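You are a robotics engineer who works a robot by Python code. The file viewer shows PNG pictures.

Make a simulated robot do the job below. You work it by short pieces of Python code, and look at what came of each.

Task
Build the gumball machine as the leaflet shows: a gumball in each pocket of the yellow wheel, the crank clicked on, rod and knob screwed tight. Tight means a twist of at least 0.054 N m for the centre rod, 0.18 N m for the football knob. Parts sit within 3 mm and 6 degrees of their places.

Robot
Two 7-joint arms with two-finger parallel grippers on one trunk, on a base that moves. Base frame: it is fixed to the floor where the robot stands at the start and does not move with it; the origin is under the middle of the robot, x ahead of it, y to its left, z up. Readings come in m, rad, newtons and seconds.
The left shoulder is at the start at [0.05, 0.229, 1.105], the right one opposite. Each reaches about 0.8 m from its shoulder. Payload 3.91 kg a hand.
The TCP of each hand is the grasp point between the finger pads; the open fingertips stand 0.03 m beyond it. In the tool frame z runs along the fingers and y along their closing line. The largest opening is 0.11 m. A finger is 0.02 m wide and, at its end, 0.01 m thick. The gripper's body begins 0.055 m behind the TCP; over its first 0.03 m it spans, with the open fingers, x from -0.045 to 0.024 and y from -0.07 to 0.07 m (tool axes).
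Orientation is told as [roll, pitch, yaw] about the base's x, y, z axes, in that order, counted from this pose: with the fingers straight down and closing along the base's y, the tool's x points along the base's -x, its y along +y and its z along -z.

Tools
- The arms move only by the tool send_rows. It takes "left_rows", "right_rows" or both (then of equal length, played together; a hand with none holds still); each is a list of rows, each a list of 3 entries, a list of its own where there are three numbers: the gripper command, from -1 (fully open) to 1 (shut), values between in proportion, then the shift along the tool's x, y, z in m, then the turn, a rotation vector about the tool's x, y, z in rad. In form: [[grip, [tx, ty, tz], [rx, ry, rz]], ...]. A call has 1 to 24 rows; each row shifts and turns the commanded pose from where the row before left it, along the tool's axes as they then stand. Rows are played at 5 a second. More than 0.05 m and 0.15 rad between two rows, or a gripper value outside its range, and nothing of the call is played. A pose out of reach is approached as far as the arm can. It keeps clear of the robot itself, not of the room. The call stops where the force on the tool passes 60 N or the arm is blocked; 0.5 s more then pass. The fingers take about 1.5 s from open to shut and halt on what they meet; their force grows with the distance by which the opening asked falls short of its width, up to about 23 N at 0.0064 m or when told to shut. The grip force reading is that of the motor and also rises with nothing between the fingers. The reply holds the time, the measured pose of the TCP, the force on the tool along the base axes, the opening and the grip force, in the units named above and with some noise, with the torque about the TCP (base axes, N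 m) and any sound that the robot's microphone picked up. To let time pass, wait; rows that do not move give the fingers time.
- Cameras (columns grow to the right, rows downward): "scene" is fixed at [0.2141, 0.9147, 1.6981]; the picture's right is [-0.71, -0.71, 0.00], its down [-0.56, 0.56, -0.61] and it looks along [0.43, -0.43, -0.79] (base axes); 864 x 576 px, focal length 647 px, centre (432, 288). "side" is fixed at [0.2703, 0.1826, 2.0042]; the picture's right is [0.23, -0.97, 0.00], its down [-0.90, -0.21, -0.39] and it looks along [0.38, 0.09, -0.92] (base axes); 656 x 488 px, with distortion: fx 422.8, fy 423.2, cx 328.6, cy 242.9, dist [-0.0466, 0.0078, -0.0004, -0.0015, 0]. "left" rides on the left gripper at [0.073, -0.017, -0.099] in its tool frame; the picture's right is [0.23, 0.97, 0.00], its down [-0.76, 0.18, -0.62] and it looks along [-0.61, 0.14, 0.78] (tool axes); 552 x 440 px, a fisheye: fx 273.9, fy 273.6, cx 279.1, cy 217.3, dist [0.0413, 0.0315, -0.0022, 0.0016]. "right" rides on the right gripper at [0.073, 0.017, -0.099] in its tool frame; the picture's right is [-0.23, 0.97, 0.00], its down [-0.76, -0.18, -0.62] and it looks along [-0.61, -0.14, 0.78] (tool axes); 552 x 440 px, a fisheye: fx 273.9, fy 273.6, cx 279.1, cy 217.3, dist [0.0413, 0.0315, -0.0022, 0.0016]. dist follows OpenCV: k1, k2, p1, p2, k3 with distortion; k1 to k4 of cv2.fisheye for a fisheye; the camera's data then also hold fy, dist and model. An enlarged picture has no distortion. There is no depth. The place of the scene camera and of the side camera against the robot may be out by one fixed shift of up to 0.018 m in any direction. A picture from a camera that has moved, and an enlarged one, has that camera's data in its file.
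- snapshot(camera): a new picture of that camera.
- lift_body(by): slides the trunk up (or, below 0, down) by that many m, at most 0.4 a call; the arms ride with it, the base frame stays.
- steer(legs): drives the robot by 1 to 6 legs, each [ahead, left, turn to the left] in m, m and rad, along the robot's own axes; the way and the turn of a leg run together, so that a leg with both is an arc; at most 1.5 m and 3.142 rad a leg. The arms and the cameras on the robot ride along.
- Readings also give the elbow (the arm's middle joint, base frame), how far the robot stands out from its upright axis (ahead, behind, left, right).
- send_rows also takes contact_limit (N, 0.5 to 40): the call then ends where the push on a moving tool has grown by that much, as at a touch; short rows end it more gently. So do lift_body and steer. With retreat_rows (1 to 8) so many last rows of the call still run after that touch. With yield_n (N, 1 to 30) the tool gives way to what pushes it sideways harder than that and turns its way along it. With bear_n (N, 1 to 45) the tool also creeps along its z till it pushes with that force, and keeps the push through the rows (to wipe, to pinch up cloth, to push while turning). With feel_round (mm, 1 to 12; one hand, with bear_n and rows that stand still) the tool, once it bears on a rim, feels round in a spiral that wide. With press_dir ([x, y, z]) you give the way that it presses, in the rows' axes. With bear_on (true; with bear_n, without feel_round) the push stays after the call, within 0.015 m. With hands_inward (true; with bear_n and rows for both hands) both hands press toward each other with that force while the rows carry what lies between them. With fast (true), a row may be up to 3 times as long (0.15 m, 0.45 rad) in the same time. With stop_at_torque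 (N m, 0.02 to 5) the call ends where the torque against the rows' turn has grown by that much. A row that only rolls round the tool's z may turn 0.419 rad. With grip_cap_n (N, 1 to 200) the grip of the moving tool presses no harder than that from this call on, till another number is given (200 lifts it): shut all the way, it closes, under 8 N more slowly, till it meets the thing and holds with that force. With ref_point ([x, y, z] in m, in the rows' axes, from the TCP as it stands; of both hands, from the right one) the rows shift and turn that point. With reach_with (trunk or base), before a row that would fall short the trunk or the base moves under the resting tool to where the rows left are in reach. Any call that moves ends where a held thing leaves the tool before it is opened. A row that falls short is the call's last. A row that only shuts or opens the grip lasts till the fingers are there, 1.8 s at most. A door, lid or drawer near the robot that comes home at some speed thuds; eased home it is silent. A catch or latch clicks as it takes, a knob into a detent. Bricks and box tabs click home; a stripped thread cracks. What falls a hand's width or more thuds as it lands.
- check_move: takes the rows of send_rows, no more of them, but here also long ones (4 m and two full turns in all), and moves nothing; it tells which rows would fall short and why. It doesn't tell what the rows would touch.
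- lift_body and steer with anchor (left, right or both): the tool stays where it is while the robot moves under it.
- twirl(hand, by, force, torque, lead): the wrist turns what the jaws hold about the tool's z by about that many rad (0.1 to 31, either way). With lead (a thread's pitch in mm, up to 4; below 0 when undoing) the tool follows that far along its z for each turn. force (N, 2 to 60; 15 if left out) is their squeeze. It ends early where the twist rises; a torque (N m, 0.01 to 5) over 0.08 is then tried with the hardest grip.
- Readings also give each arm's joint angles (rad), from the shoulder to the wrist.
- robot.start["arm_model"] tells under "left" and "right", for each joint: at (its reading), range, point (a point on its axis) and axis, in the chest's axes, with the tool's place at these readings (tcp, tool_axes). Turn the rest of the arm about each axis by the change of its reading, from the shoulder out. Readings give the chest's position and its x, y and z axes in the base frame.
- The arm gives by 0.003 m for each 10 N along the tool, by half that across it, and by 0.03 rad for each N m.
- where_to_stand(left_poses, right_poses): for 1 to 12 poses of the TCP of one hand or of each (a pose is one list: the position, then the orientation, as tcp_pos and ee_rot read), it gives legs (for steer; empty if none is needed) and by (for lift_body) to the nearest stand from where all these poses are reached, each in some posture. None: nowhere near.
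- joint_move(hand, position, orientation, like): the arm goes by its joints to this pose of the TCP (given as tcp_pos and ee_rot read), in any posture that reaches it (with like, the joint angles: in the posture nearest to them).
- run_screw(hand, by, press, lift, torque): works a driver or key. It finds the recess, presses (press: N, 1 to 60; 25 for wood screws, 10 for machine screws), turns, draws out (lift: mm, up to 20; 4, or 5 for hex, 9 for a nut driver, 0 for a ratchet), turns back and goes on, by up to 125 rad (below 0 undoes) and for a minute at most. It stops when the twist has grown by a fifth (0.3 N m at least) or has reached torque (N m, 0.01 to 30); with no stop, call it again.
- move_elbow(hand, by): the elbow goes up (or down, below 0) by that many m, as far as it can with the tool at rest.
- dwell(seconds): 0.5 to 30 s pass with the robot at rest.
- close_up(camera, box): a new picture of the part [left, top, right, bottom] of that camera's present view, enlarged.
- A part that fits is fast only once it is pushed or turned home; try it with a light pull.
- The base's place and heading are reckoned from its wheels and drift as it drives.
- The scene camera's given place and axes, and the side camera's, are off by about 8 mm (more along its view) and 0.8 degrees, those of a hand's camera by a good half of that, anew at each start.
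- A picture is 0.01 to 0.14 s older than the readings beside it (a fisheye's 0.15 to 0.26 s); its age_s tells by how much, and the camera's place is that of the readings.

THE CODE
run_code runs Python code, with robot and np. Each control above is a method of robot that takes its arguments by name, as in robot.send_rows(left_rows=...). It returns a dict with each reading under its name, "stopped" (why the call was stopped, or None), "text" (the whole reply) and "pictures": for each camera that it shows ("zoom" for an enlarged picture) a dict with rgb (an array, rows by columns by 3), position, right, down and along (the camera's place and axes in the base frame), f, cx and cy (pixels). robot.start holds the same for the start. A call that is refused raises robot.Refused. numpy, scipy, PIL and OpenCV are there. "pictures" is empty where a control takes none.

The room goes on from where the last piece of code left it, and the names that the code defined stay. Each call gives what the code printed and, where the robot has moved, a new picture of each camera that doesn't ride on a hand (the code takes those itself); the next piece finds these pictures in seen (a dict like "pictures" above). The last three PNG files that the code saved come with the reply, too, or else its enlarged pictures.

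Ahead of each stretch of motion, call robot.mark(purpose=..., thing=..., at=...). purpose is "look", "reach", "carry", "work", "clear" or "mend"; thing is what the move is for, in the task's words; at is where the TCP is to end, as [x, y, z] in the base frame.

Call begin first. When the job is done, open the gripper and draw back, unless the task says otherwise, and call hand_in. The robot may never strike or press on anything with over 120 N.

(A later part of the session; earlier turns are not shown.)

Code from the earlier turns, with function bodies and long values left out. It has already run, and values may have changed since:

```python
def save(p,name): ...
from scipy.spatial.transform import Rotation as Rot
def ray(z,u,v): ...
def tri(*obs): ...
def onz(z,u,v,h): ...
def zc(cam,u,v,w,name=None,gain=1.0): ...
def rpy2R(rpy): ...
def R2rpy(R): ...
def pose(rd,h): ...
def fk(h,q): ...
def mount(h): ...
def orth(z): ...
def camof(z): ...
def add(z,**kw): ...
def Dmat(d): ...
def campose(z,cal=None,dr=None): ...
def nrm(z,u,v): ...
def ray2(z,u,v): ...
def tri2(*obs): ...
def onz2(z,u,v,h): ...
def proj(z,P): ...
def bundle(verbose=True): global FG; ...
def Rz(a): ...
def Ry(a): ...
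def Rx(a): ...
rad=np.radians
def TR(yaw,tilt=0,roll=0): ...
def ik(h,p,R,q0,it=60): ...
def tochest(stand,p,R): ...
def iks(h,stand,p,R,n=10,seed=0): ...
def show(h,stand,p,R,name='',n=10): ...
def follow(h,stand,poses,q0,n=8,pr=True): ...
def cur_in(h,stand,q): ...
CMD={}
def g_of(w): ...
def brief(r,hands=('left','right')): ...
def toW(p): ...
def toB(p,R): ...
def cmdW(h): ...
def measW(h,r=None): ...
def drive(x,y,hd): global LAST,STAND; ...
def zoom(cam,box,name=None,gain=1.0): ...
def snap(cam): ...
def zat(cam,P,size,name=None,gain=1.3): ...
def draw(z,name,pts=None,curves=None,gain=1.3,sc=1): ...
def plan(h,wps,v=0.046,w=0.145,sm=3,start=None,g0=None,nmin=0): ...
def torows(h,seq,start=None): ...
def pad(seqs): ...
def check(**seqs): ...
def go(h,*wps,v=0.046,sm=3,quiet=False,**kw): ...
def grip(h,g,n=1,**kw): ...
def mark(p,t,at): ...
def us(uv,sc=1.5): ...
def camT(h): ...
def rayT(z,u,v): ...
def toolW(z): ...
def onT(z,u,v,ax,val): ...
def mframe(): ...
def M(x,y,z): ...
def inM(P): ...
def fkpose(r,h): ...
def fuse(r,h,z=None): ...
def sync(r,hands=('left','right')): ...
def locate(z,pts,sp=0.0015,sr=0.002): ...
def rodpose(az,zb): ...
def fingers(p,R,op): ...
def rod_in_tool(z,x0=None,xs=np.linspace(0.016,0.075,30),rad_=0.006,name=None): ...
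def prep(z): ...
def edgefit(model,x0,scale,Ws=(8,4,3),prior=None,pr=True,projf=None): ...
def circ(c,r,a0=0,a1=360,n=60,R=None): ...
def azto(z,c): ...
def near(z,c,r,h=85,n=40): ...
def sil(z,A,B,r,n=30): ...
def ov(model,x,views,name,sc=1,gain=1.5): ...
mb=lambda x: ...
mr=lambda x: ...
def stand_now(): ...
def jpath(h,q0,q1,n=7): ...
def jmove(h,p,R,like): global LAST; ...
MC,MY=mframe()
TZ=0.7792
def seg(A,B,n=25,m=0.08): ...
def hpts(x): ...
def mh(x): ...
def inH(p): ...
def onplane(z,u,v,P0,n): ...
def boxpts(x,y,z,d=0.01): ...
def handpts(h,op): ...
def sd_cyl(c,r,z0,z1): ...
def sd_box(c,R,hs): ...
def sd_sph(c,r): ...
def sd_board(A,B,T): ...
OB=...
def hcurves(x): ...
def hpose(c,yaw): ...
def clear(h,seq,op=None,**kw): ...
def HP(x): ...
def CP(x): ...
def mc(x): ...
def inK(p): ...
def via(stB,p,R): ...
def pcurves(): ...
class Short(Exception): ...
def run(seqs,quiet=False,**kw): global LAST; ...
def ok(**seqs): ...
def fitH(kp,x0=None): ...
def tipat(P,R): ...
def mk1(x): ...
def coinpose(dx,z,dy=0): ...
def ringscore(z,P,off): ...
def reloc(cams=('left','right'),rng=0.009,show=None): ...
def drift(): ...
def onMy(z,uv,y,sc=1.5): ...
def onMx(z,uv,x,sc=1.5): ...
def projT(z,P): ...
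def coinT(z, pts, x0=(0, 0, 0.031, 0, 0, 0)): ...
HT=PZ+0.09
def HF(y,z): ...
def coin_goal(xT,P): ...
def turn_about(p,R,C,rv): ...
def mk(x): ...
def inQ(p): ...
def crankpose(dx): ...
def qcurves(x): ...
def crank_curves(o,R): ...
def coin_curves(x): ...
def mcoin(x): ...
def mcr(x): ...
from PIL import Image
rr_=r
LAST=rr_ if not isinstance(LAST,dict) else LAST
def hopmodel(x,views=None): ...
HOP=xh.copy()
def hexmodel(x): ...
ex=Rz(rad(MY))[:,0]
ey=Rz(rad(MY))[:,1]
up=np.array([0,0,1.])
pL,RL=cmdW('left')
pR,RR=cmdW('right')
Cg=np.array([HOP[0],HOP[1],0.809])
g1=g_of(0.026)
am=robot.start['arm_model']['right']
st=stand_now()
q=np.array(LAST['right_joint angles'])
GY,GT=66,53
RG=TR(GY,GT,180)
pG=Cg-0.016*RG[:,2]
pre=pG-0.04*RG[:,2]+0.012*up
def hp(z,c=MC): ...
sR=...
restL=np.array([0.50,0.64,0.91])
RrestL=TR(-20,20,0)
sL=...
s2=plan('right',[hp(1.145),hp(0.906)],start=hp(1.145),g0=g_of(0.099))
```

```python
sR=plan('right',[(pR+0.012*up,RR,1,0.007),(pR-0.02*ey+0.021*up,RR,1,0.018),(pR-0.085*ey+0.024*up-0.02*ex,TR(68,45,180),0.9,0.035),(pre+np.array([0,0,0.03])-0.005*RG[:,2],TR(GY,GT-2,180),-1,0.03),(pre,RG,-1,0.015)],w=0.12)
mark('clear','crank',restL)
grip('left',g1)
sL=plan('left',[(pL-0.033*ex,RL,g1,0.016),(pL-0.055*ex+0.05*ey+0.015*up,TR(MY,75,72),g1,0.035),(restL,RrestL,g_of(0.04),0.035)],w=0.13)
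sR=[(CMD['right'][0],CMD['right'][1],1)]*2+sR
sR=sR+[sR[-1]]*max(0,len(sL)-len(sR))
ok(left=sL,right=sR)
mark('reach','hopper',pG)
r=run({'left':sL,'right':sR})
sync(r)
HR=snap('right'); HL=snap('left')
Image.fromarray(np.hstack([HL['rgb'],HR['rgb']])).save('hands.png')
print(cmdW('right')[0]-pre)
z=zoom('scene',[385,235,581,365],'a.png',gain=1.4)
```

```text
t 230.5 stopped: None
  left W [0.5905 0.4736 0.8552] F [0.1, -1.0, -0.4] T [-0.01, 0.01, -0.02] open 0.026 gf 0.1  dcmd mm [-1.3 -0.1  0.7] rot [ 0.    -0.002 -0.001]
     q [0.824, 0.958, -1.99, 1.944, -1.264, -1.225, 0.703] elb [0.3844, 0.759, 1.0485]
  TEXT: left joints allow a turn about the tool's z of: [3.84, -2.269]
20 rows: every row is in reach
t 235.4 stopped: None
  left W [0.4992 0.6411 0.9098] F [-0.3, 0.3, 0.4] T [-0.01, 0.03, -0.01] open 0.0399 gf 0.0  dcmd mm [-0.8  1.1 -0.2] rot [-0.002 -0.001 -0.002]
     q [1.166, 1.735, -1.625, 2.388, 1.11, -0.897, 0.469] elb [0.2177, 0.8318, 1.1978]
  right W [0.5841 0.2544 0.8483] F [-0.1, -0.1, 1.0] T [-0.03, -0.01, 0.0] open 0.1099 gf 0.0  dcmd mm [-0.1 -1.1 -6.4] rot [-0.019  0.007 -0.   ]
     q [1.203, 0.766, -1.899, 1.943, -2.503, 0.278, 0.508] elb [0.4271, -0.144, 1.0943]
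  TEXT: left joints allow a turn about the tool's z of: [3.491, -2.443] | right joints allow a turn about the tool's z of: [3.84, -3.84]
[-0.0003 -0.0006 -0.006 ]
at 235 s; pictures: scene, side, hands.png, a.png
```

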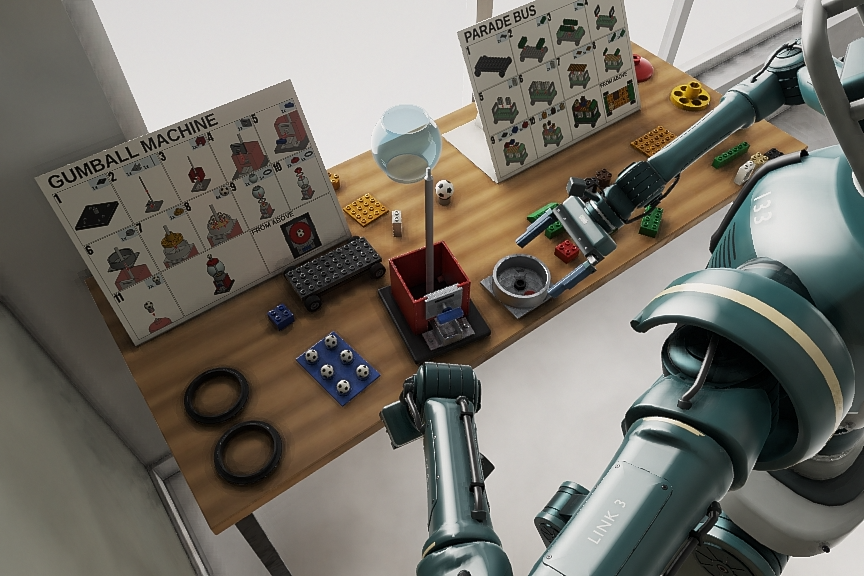

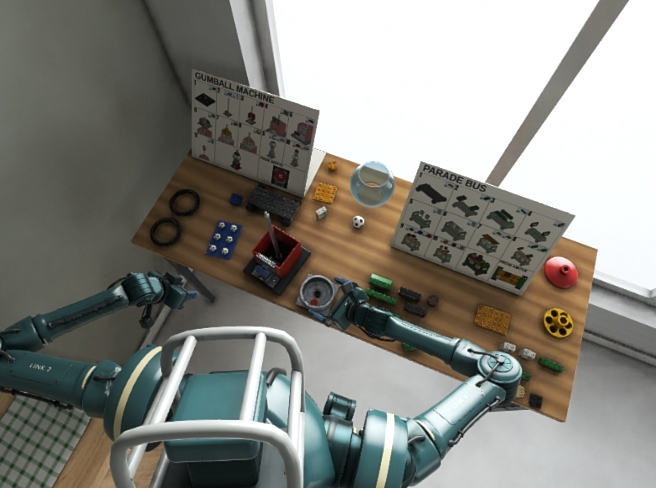

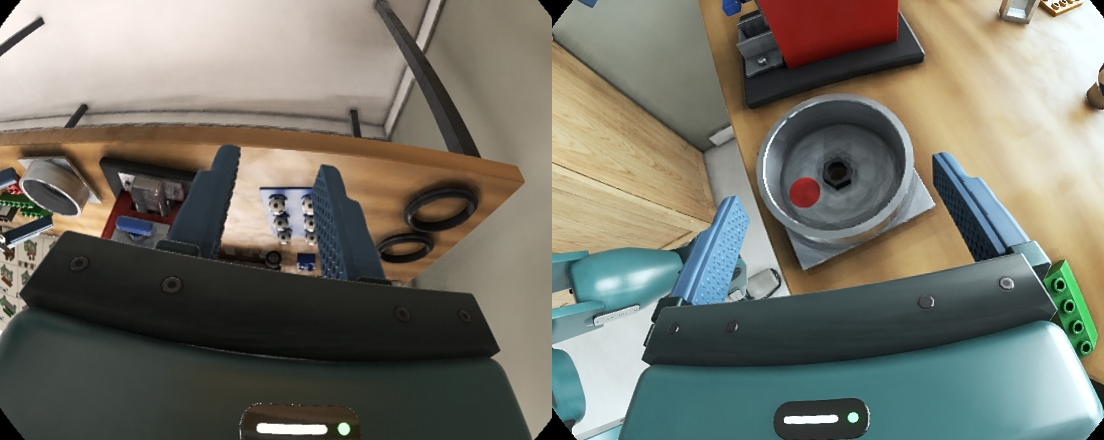

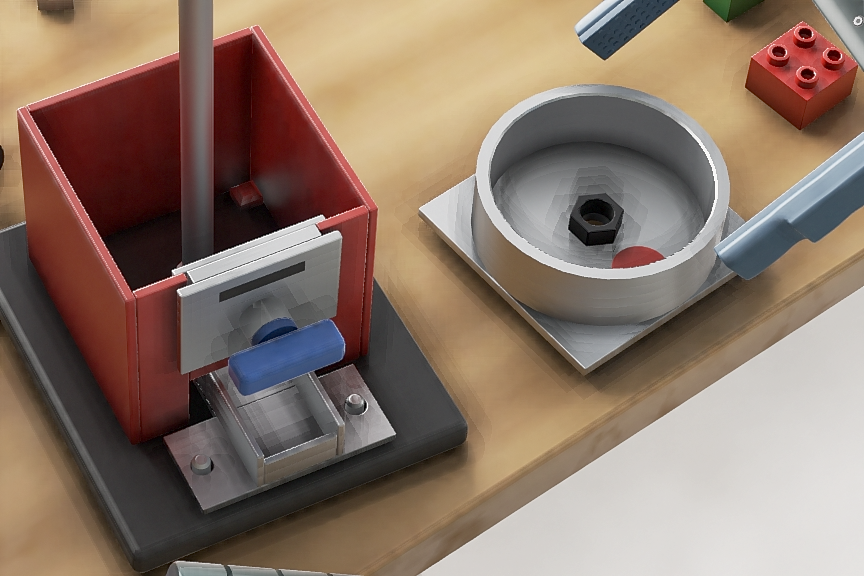

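```python
H20=zc('right',290,175,230,'a.png',gain=1.2)
def hopH(x,z=None):
    cx,cy,yaw,zt=x
    z=z or H20
    Q=Rz(rad(yaw)); c=lambda a,b,h: np.array([cx,cy,h])+Q@np.array([a,b,0])
    out=[(z,circ([cx,cy,zt],0.0495)),(z,circ([cx,cy,zt],0.0444))]
    for a,b in [((-1,-1),(1,-1)),((1,-1),(-1,-1)),((1,-1),(1,1))]:
        A=c(a[0]*.05,a[1]*.05,zt-0.0302); B=c(b[0]*.05,b[1]*.05,zt-0.0302); out.append((z,seg(A,A+(B-A)*0.25,12)))
    return out
x=edgefit(hopH,[HOP[0],HOP[1],HOP[2],HOP[5]],[.001,.001,1,.001],Ws=(10,6,3))
print(x-HOP[[0,1,2,5]])
ov(hopH,x,[H20],'a.png')
SB=zat('scene',M(0,0,0.87),0.2,None); DB=zat('side',M(0,0,0.87),0.2,None)
def housetop(x):
    cx,cy,yaw,h,ho,hi=x
    Q=Rz(rad(yaw)); c=lambda a,b: np.array([cx,cy,h])+Q@np.array([a,b,0])
    out=[]
    for z in (SB,DB):
        for w in (ho,hi):
            for a,b in [((-1,1),(1,1)),((1,1),(1,-1)),((1,-1),(-1,-1))]:
                out.append((z,seg(c(a[0]*w,a[1]*w),c(b[0]*w,b[1]*w),25)))
    return out
xb=edgefit(housetop,[MC[0],MC[1],MY,HT,0.05,0.047],[.001,.001,1,.001,.001,.001],Ws=(4,3,2))
ov(housetop,xb,[SB,DB],'b.png')
ST=zat('scene',[MC[0],MC[1],1.085],0.06,None); DT=zat('side',[MC[0],MC[1],1.085],0.06,None)
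def tipm(x):
    out=[]
    for z in (ST,DT):
        out+= [(z,circ([x[0],x[1],x[2]],0.003,n=24)),(z,circ([x[0],x[1],x[3]],0.006,n=40))]
    return out
ov(tipm,[MC[0],MC[1],1.098,1.084],[ST,DT],'c.png')
```

```text
fit [ 0.603   0.2981 -7.9998  0.823 ] med 0.59 n 156
[0.0006 0.0017 0.361  0.0025]
fit [  0.6876   0.4365 -20.331    0.8817   0.0498   0.0463] med 0.31 n 265
at 235 s; pictures: a.png, b.png, c.png
```

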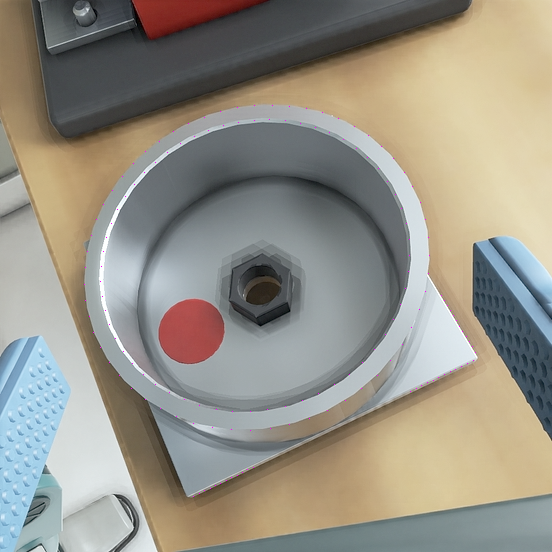

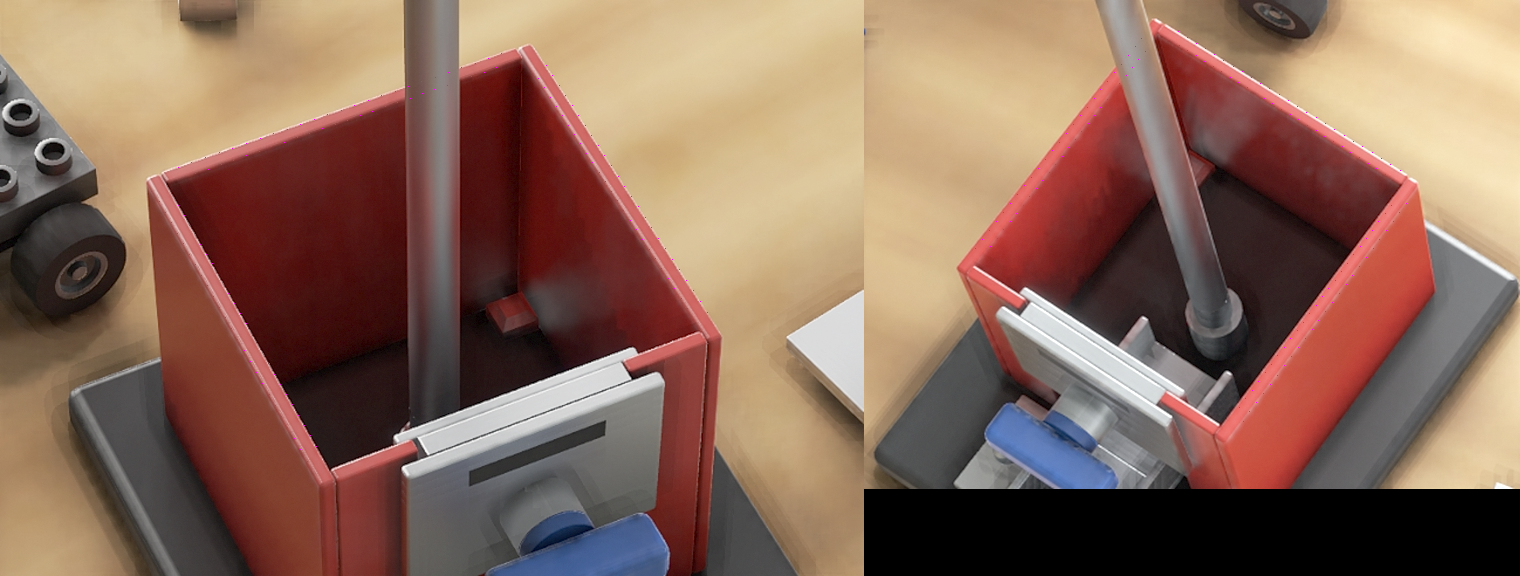

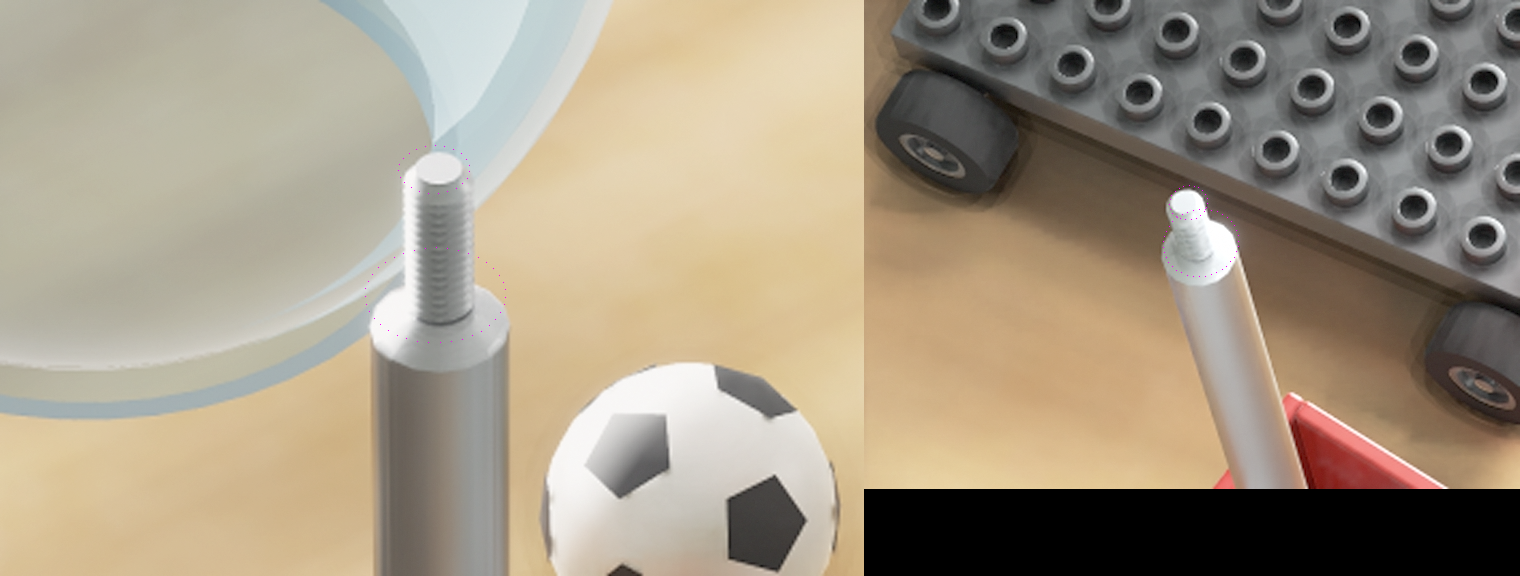

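```python
Cg=np.array([0.6028,0.2976,0.8105]); pG=Cg-0.016*RG[:,2]
mark('reach','hopper',pG)
s=plan('right',[(pG-0.012*RG[:,2]+0.002*up,RG,-1,0.014),(pG,RG,-1,0.007)])
clear('right',s)
r=run({'right':s})
r=grip('right',1)
r=run({'right':[(CMD['right'][0],CMD['right'][1],1)]*2})
H21=zc('right',290,215,300,'a.png',gain=1.2)
x=edgefit(lambda x:hopH(x,H21),[HOP[0],HOP[1],HOP[2],HOP[5]],[.001,.001,1,.001],Ws=(10,6,3))
ov(lambda x:hopH(x,H21),x,[H21],'a.png')
z=zat('scene',Cg,0.2,'b.png')
```

```text
right 7 rows; near: {('finger', 'hopper'): (0.005, 2), ('finger', 'hopplate'): (0.004, 6), ('finger', 'table'): (0.015, 6), ('body', 'bricks'): (0.016, 6), ('body', 'hopper'): (0.025, 6)} | ik err 0.0 q [ 0.83  0.66 -1.49  1.8  -2.24  0.42  0.  ]
t 237.1 stopped: None
  right W [0.5977 0.2846 0.8188] F [0.6, -1.0, -0.6] T [-0.02, 0.02, 0.03] open 0.1099 gf 0.1  dcmd mm [ 0.1 -1.4 -1.4] rot [ 0.001  0.002 -0.   ]
     q [1.075, 0.651, -1.808, 1.798, -2.494, 0.269, 0.442] elb [0.4356, -0.1179, 1.0599]
  TEXT: right joints allow a turn about the tool's z of: [3.84, -3.84]
t 238.1 stopped: None
  right W [0.5979 0.2846 0.8188] F [-0.4, -0.1, -0.4] T [0.04, 0.03, -0.01] open 0.0983 gf 22.9  dcmd mm [ 0.3 -1.4 -1.4] rot [ 0.001  0.002 -0.   ]
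     q [1.075, 0.651, -1.808, 1.798, -2.494, 0.269, 0.442] elb [0.4356, -0.1179, 1.0599]
  TEXT: right joints allow a turn about the tool's z of: [3.84, -3.84]
t 238.6 stopped: None
  right W [0.5979 0.2846 0.8188] F [-0.5, -0.4, 0.2] T [0.06, 0.02, -0.03] open 0.0983 gf 23.4  dcmd mm [ 0.3 -1.4 -1.4] rot [ 0.001  0.002 -0.   ]
     q [1.075, 0.651, -1.808, 1.798, -2.494, 0.269, 0.442] elb [0.4356, -0.1179, 1.0599]
  TEXT: right joints allow a turn about the tool's z of: [3.84, -3.84]
fit [ 0.6016  0.2969 -8.0712  0.8229] med 0.61 n 141
at 239 s; pictures: scene, side, a.png, b.png
```

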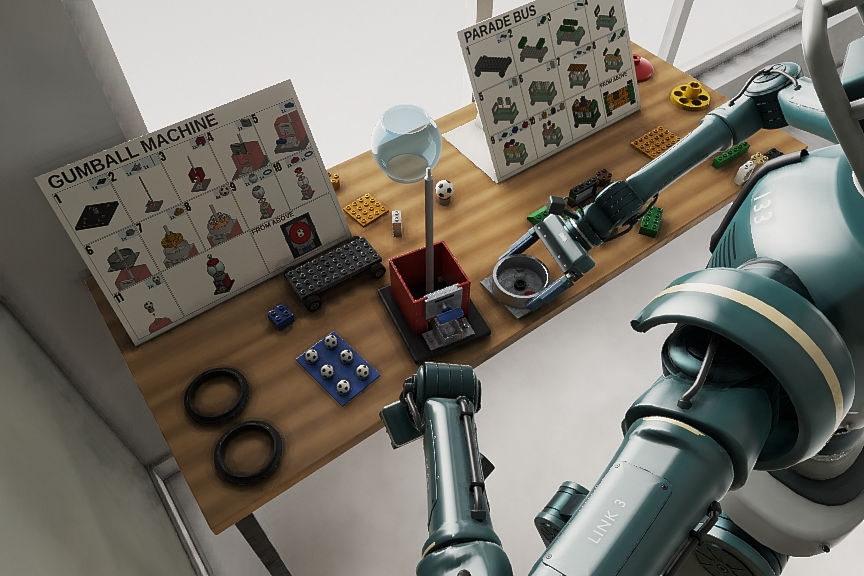

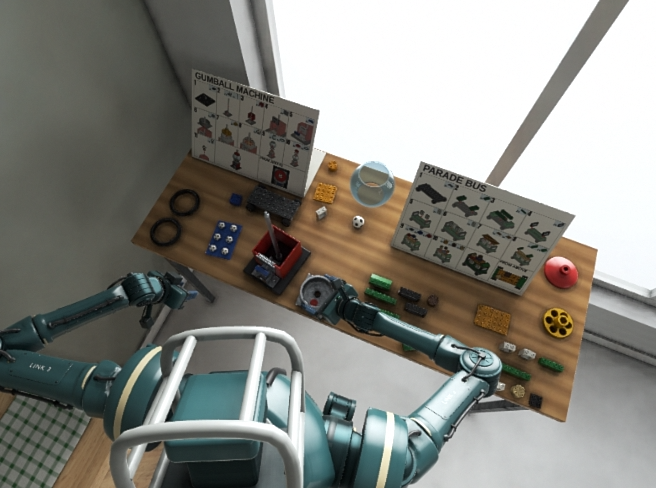

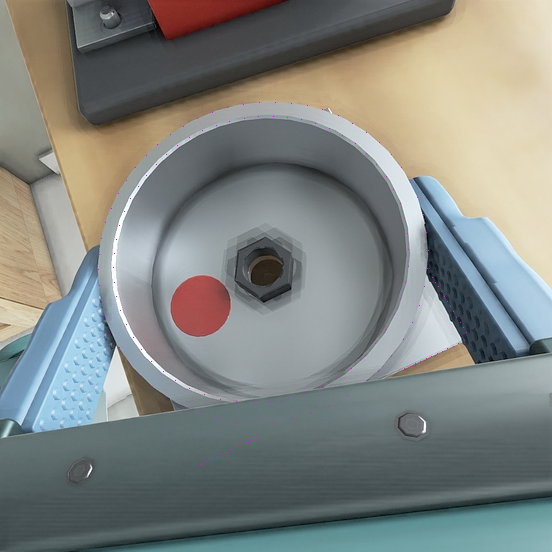

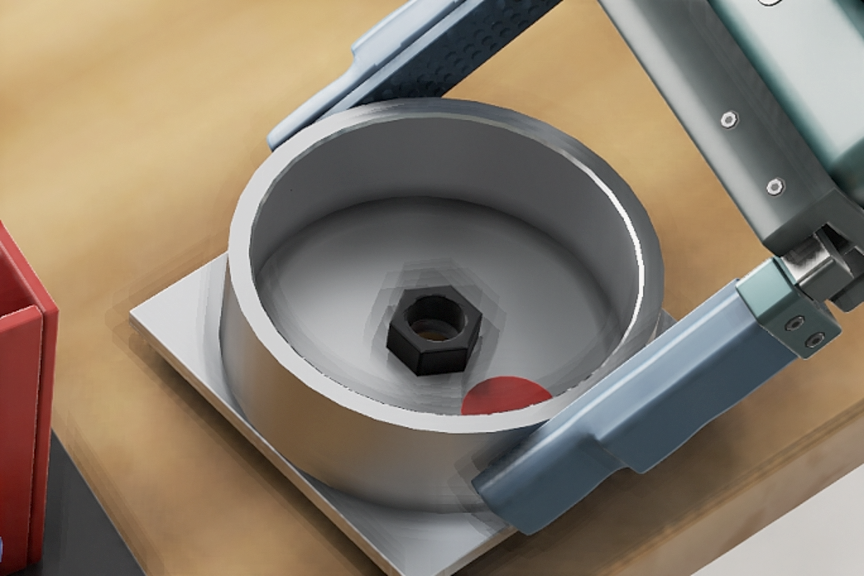

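```python
sync(r)
p0,R0=cmdW('right')
c0=np.array([0.6016,0.2969,0.8229-0.0342])   # underside of the plate, on the axis
hT=R0.T@(c0-p0)
dyaw=MY-(-8.25)
R1=Rz(rad(dyaw))@R0
def hpose(c,R=None):
    R=R1 if R is None else R
    return (np.array(c)-R@hT,R)
RT=np.array([MC[0]+0.0003,MC[1]-0.0002])
tgt=hpose([RT[0],RT[1],1.108])
Rm=Rz(rad(dyaw*0.5))@R0
s=plan('right',[(p0+0.02*up,R0,1,0.012),(*hpose([0.607,0.305,1.0],Rz(rad(dyaw*0.3))@R0),1,0.035),(*hpose([0.622,0.335,1.118],Rm),1,0.035),(*hpose([0.66,0.395,1.126]),1,0.028),(*hpose([RT[0],RT[1],1.122]),1,0.02),(*tgt,1,0.007)],w=0.1)
s=s+[s[-1]]
hpts=np.vstack([circ([0,0,0],0.0495,n=24),[[a*.05,b*.05,0] for a in(-1,0,1) for b in (-1,0,1)],[[a*.042,b*.042,-0.007] for a in(-1,1) for b in (-1,1)]])
ext=((Rz(rad(-8.25))@hpts.T).T+c0-p0)@R0
clear('right',s,op=0.099,extra=ext,skip=('hopper','hopplate','table'))
ok(right=s)
mark('carry','hopper',hpose([RT[0],RT[1],HT+0.002])[0])
r=run({'right':s})
sync(r)
H22=zc('right',290,215,300,'a.png',gain=1.2)
S22=zat('scene',[MC[0],MC[1],1.11],0.17,'b.png'); D22=zat('side',[MC[0],MC[1],1.11],0.17,'c.png')
```

```text
right 21 rows; near: {('body', 'bricks'): (0.018, 0), ('held', 'rod'): (0.009, 19)} | ik err 0.0 q [ 1.61  0.21 -1.41  1.66 -1.99  0.93  0.6 ]
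21 rows: every row is in reach
t 242.9 stopped: None
  right W [0.6805 0.4269 1.1372] F [0.6, -0.1, -2.7] T [-0.01, 0.02, -0.01] open 0.0983 gf 23.2  dcmd mm [ 0.3  1.1 -1.7] rot [-0.    -0.003  0.   ]
     q [1.756, 0.22, -1.58, 1.655, -1.915, 0.789, 0.679] elb [0.5186, 0.0028, 1.2437]
  TEXT: right joints allow a turn about the tool's z of: [2.967, -3.84]
at 243 s; pictures: scene, side, a.png, b.png, c.png
```

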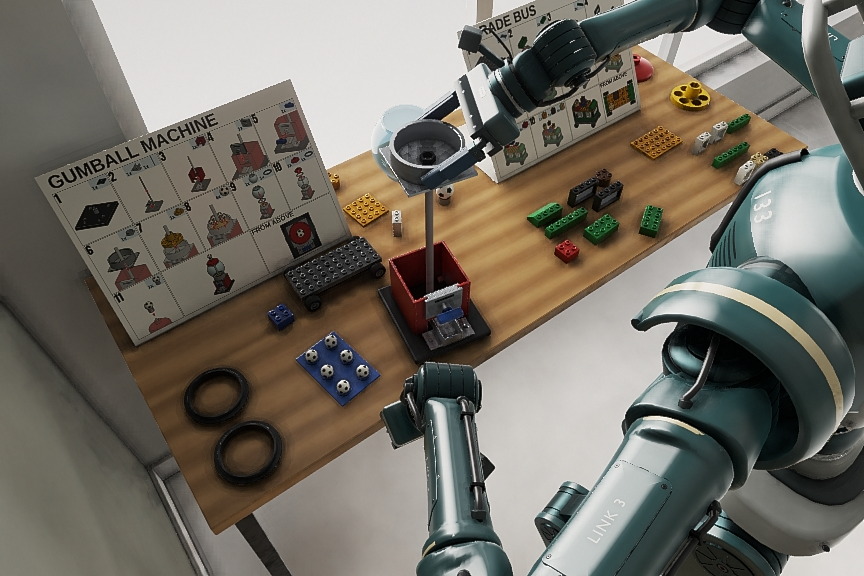

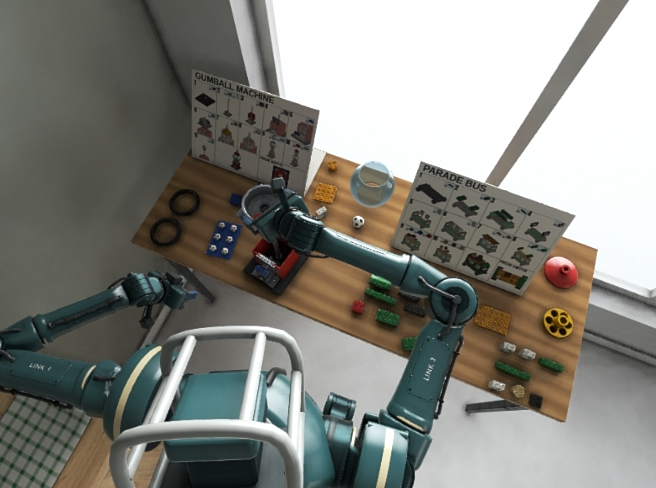

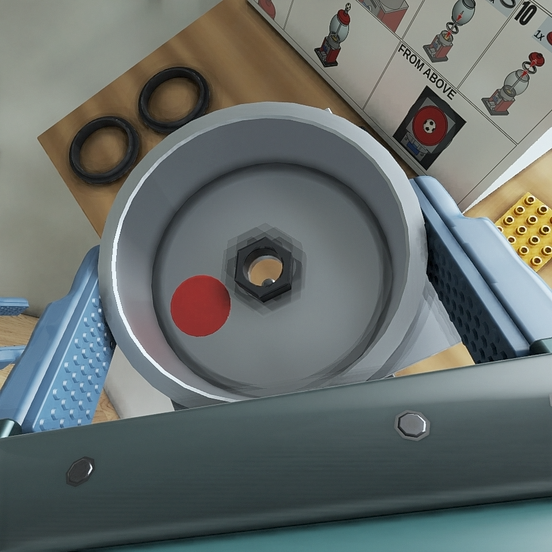

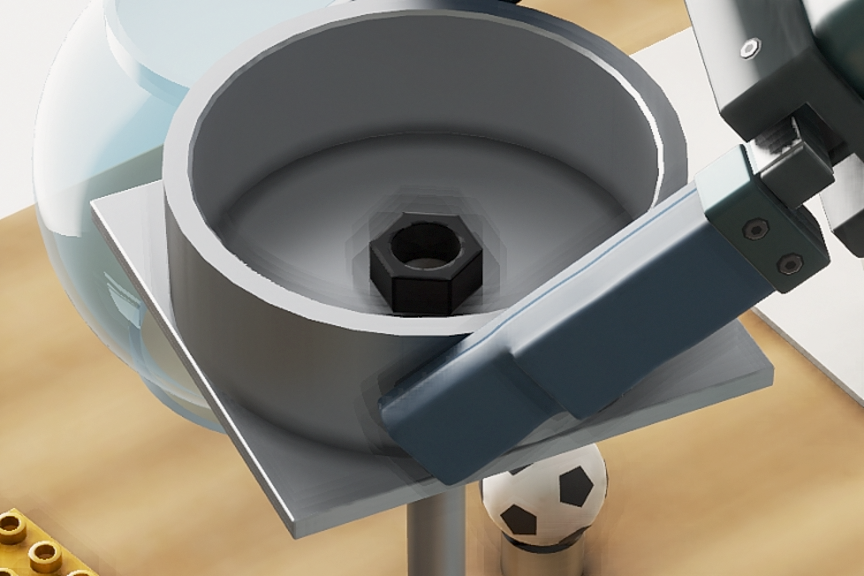

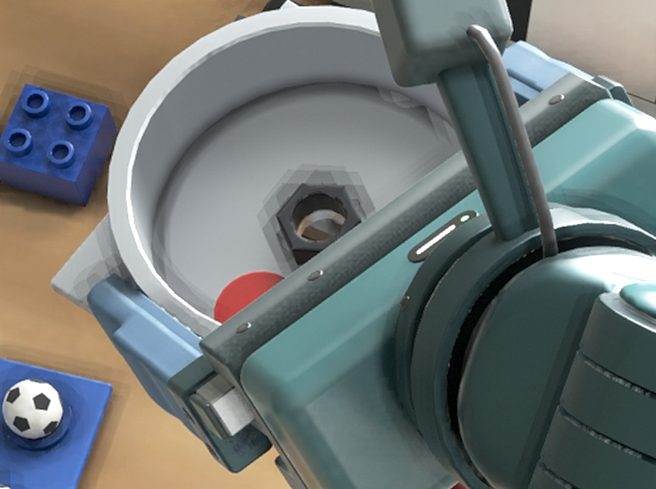

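```python
def hopF(x,views):
    cx,cy,yaw,zt,rx,ry=x
    Q=Rot.from_rotvec([rad(rx),rad(ry),0]).as_matrix()@Rz(rad(yaw)); C=np.array([cx,cy,zt])
    c=lambda P: C+np.atleast_2d(P)@Q.T
    out=[]
    for z in views:
        out+=[(z,c(circ([0,0,0],0.0495))),(z,c(circ([0,0,0],0.0444))),(z,c(circ([0,0,-0.0205],0.0067,n=24)))]
        for a,b in [((-1,1),(1,1)),((1,1),(-1,1)),((-1,1),(-1,-1)),((-1,-1),(-1,1)),((1,1),(1,-1)),((-1,-1),(1,-1))]:
            A=np.array([a[0]*.05,a[1]*.05,-0.0302]); B=np.array([b[0]*.05,b[1]*.05,-0.0302]); out.append((z,c(seg(A,A+(B-A)*0.25,12))))
    return out
xf=edgefit(lambda x:hopF(x,[S22,D22]),[RT[0],RT[1],MY,1.108+0.0342-0.003,0,0],[.001,.001,1,.001,1,1],Ws=(14,8,4,3))
ov(lambda x:hopF(x,[S22,D22]),xf,[S22,D22],'b.png')
# rod tip by the fixed cameras
Pt=tri2((ST,439,168),(DT,1186-864,202)); print('tip',Pt)
H23=zc('right',284,212,70,None)
p1,R1m=cmdW('right'); cu=p1+R1m@hT; print('underside by arm',cu)
draw(H23,'a.png',pts={'tip':np.array([RT[0],RT[1],1.098+0.002])},curves=[circ(cu,0.0067),circ(cu+[0,0,0.0137],0.0067)],gain=1.6,sc=1.5)
```

```text
fit [  0.688    0.4374 -20.5595   1.1407  -0.0388  -0.2814] med 0.62 n 389
tip (array([0.6863, 0.4369, 1.0986]), [0.0002, 0.0002])
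underside by arm [0.6878 0.4378 1.1071]
at 243 s; pictures: b.png, a.png
```

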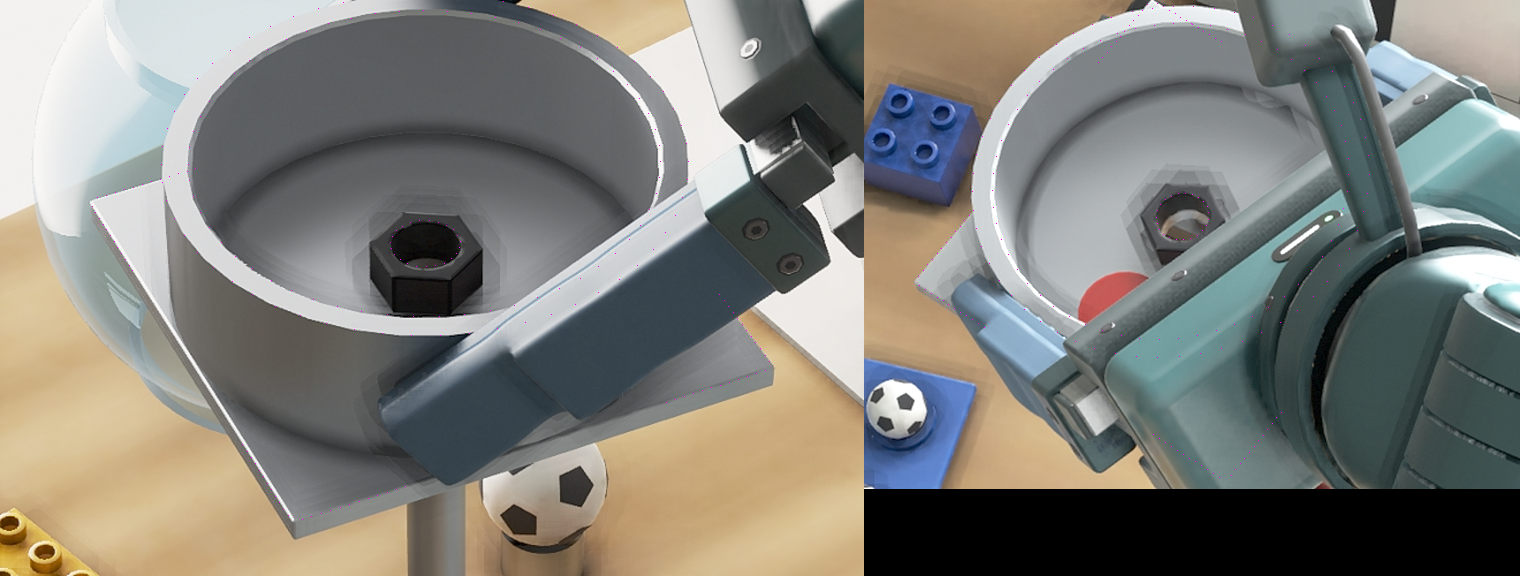

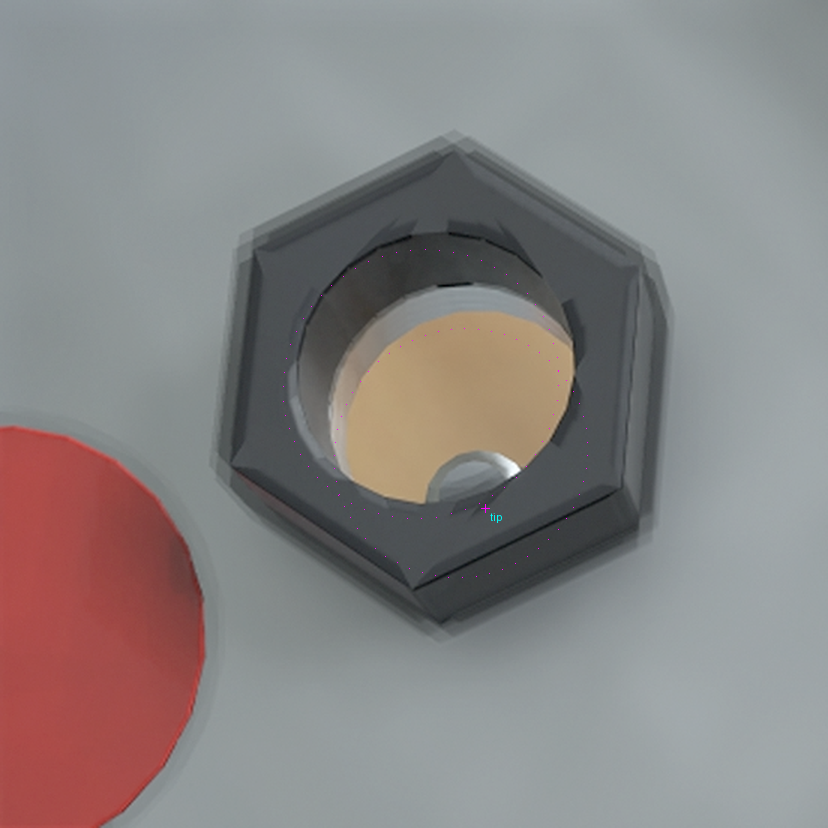

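```python
p1,R1m=cmdW('right')
d=np.array([-0.0016,-0.0005,0])
pa,Ra=turn_about(p1,R1m,cu,np.array([0,rad(0.15),rad(0.2)]))
pa=pa+d
mark('carry','hopper',pa+[0,0,HT-1.1065])
s=plan('right',[(pa-0.004*up,Ra,1,0.004),(pa-0.05*up,Ra,1,0.006)],sm=1)
r=run({'right':s},contact_limit=3)
r=robot.dwell(seconds=0.5) if False else r
H24=zc('right',284,212,90,'a.png',gain=1.6)
```

```text
t 245.4 stopped: None
  right W [0.6786 0.426  1.0883] F [0.0, 0.5, -2.5] T [-0.01, 0.04, -0.01] open 0.0983 gf 22.8  dcmd mm [-0.7 -0.6  0.3] rot [ 0.    -0.003 -0.004]
     q [1.672, 0.225, -1.637, 1.686, -2.061, 0.74, 0.757] elb [0.522, 0.0012, 1.2163]
  TEXT: right joints allow a turn about the tool's z of: [3.142, -5.236]
at 245 s; pictures: scene, side, a.png
```

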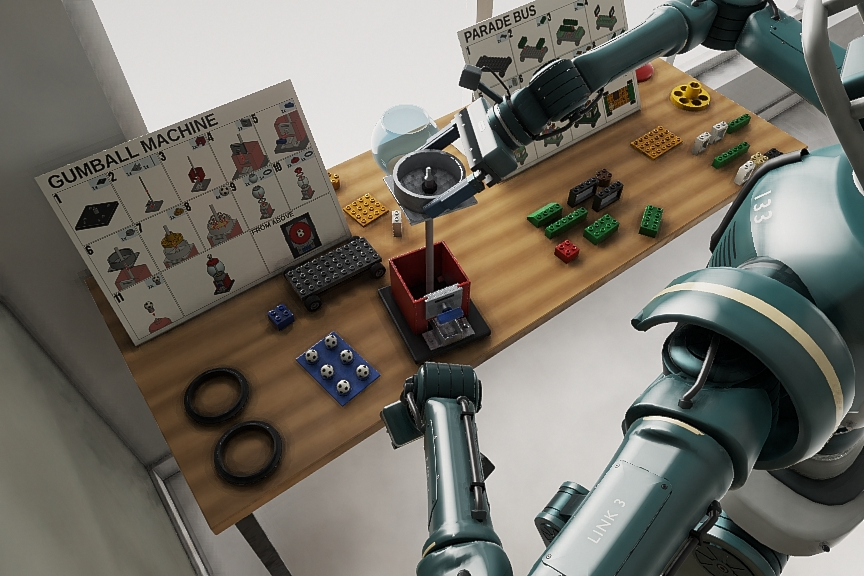

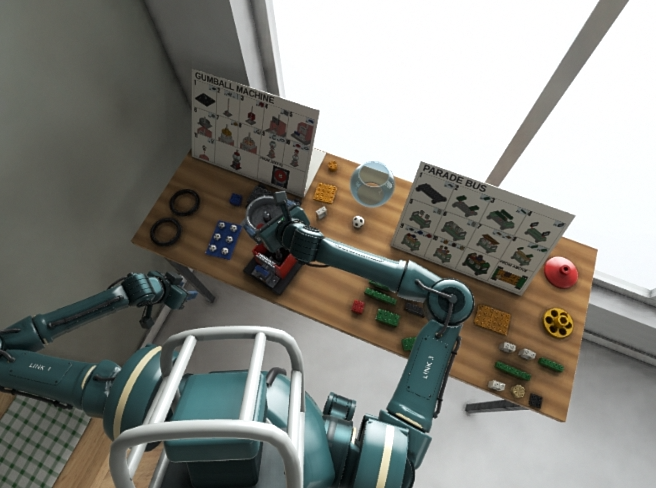

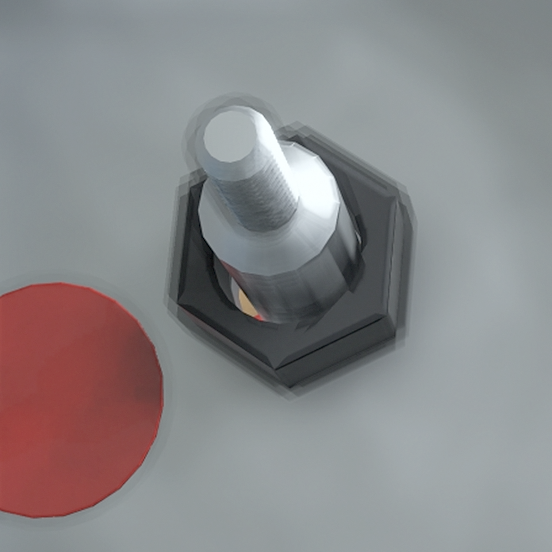

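```python
p2,R2=cmdW('right')
# the fixed cameras put the underside at 1.1065 when the tool stood at p1
zu=1.1065+(p2[2]-p1[2]); print(zu)
pb=p2+np.array([0.0009,-0.0001,0])+up*(HT+0.012-zu)
s=plan('right',[(pb,R2,1,0.01)],sm=1)
r=run({'right':s},contact_limit=4)
sync(r)
S25=zat('scene',M(0,0,0.895),0.19,'a.png'); D25=zat('side',M(0,0,0.895),0.19,'b.png')
xf=edgefit(lambda x:hopF(x,[S25,D25]),[MC[0],MC[1],MY,HT+0.012+0.0342,0,0],[.001,.001,1,.001,1,1],Ws=(10,6,4,3))
ov(lambda x:hopF(x,[S25,D25]),xf,[S25,D25],'b.png')
HLz=zat('left',M(0,0,0.89),0.2,'c.png',gain=1.6)
```

```text
1.0565182519844785
t 252.8 stopped: stopped in row 17 (right hand): the force on the tool changed by as much as was asked; the commanded pose now lies on the row's line, as far along as the tool got
  right W [0.6783 0.4254 0.9265] F [1.3, 1.7, -1.8] T [0.04, -0.06, -0.02] open 0.0983 gf 22.7  dcmd mm [-1.9 -1.1 -0.2] rot [ 0.005  0.005 -0.003]
     q [1.335, 0.197, -1.754, 1.574, -2.491, 0.581, 0.885] elb [0.5133, 0.0137, 1.11]
  TEXT: right joints allow a turn about the tool's z of: [3.142, -4.712] | stopped in row 17 (right hand): the force on the tool changed by as much as was asked; the commanded pose now lies on the row's line, as far along as the tool got
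fit [  0.6858   0.4362 -20.5922   0.9287   0.1786   0.112 ] med 0.52 n 384
at 253 s; pictures: scene, side, a.png, b.png, c.png
```

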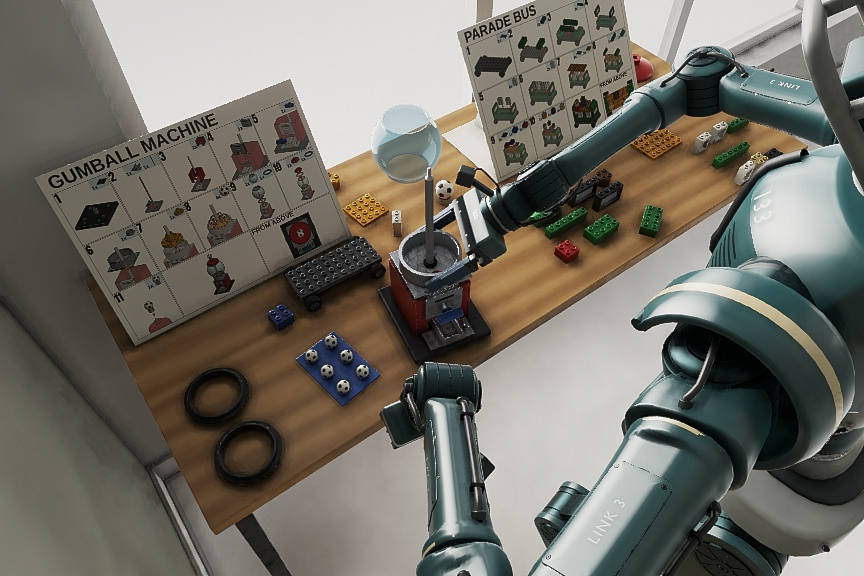

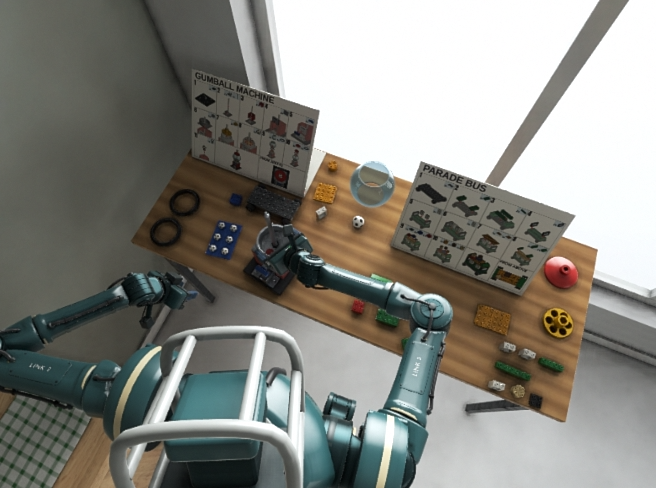

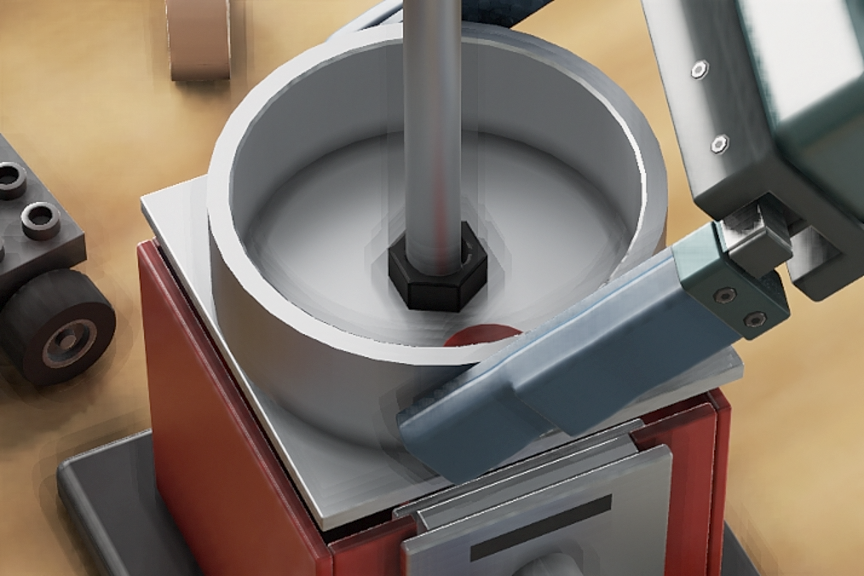

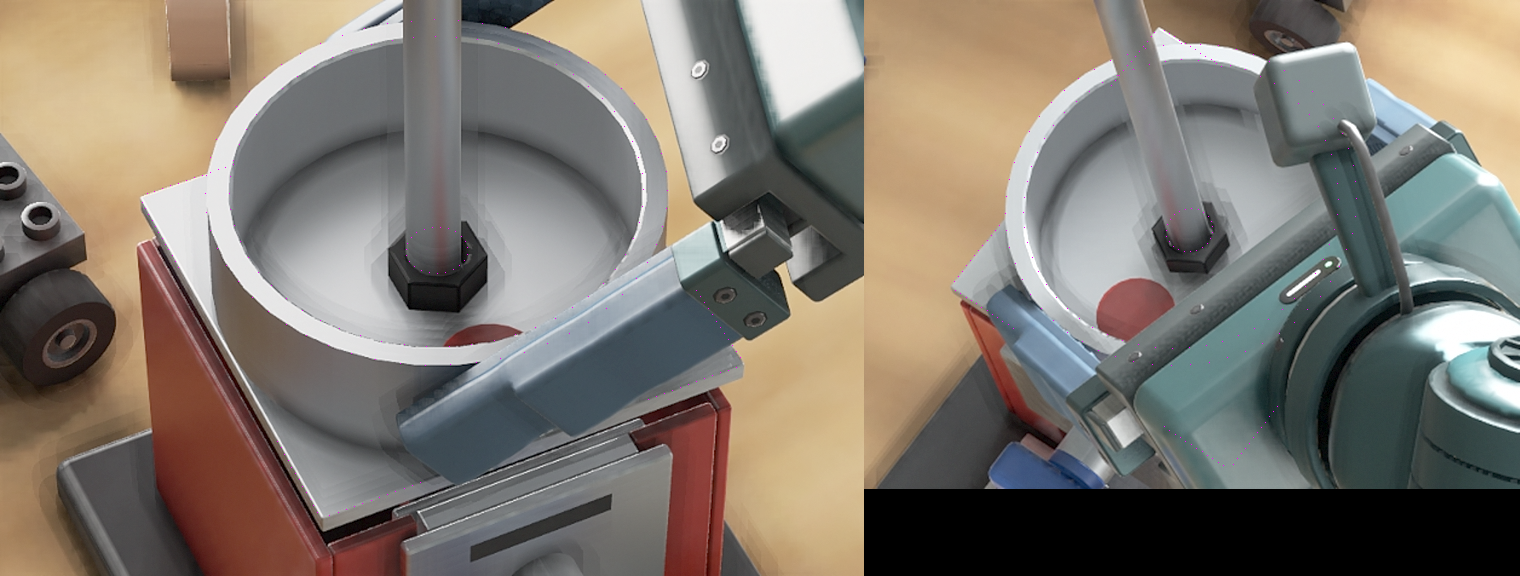

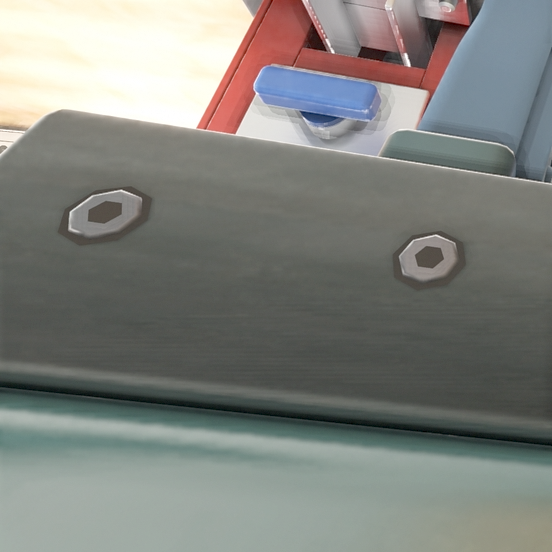

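```python
p3,R3=cmdW('right')
cu=p3+R3@hT
pa,Ra=turn_about(p3,R3,cu,np.array([0,0,rad(0.25)]))
pa=pa+np.array([0.0011,0.0006,0])
s=plan('right',[(pa-0.002*up,Ra,1,0.002),(pa-0.0135*up,Ra,1,0.0015)],sm=1)
r=run({'right':s},contact_limit=4)
S26=zat('scene',M(0,0,0.89),0.19,'a.png'); D26=zat('side',M(0,0,0.89),0.19,None)
xf=edgefit(lambda x:hopF(x,[S26,D26]),[MC[0],MC[1],MY,HT+0.0342+0.001,0,0],[.001,.001,1,.001,1,1],Ws=(10,6,4,3))
```

```text
t 255.0 stopped: stopped in row 9 (right hand): the force on the tool changed by as much as was asked; the commanded pose now lies on the row's line, as far along as the tool got
  right W [0.6809 0.4252 0.9162] F [-2.9, 2.8, -3.2] T [0.06, 0.07, 0.03] open 0.0983 gf 22.9  dcmd mm [ 1.4 -0.9  3.2] rot [-0.001  0.002  0.004]
     q [1.318, 0.192, -1.761, 1.545, -2.485, 0.553, 0.862] elb [0.5126, 0.0122, 1.104]
  TEXT: right joints allow a turn about the tool's z of: [3.142, -4.712] | stopped in row 9 (right hand): the force on the tool changed by as much as was asked; the commanded pose now lies on the row's line, as far along as the tool got
fit [  0.6873   0.4364 -20.122    0.9186   0.0413   0.3657] med 0.68 n 380
at 255 s; pictures: scene, side, a.png
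```

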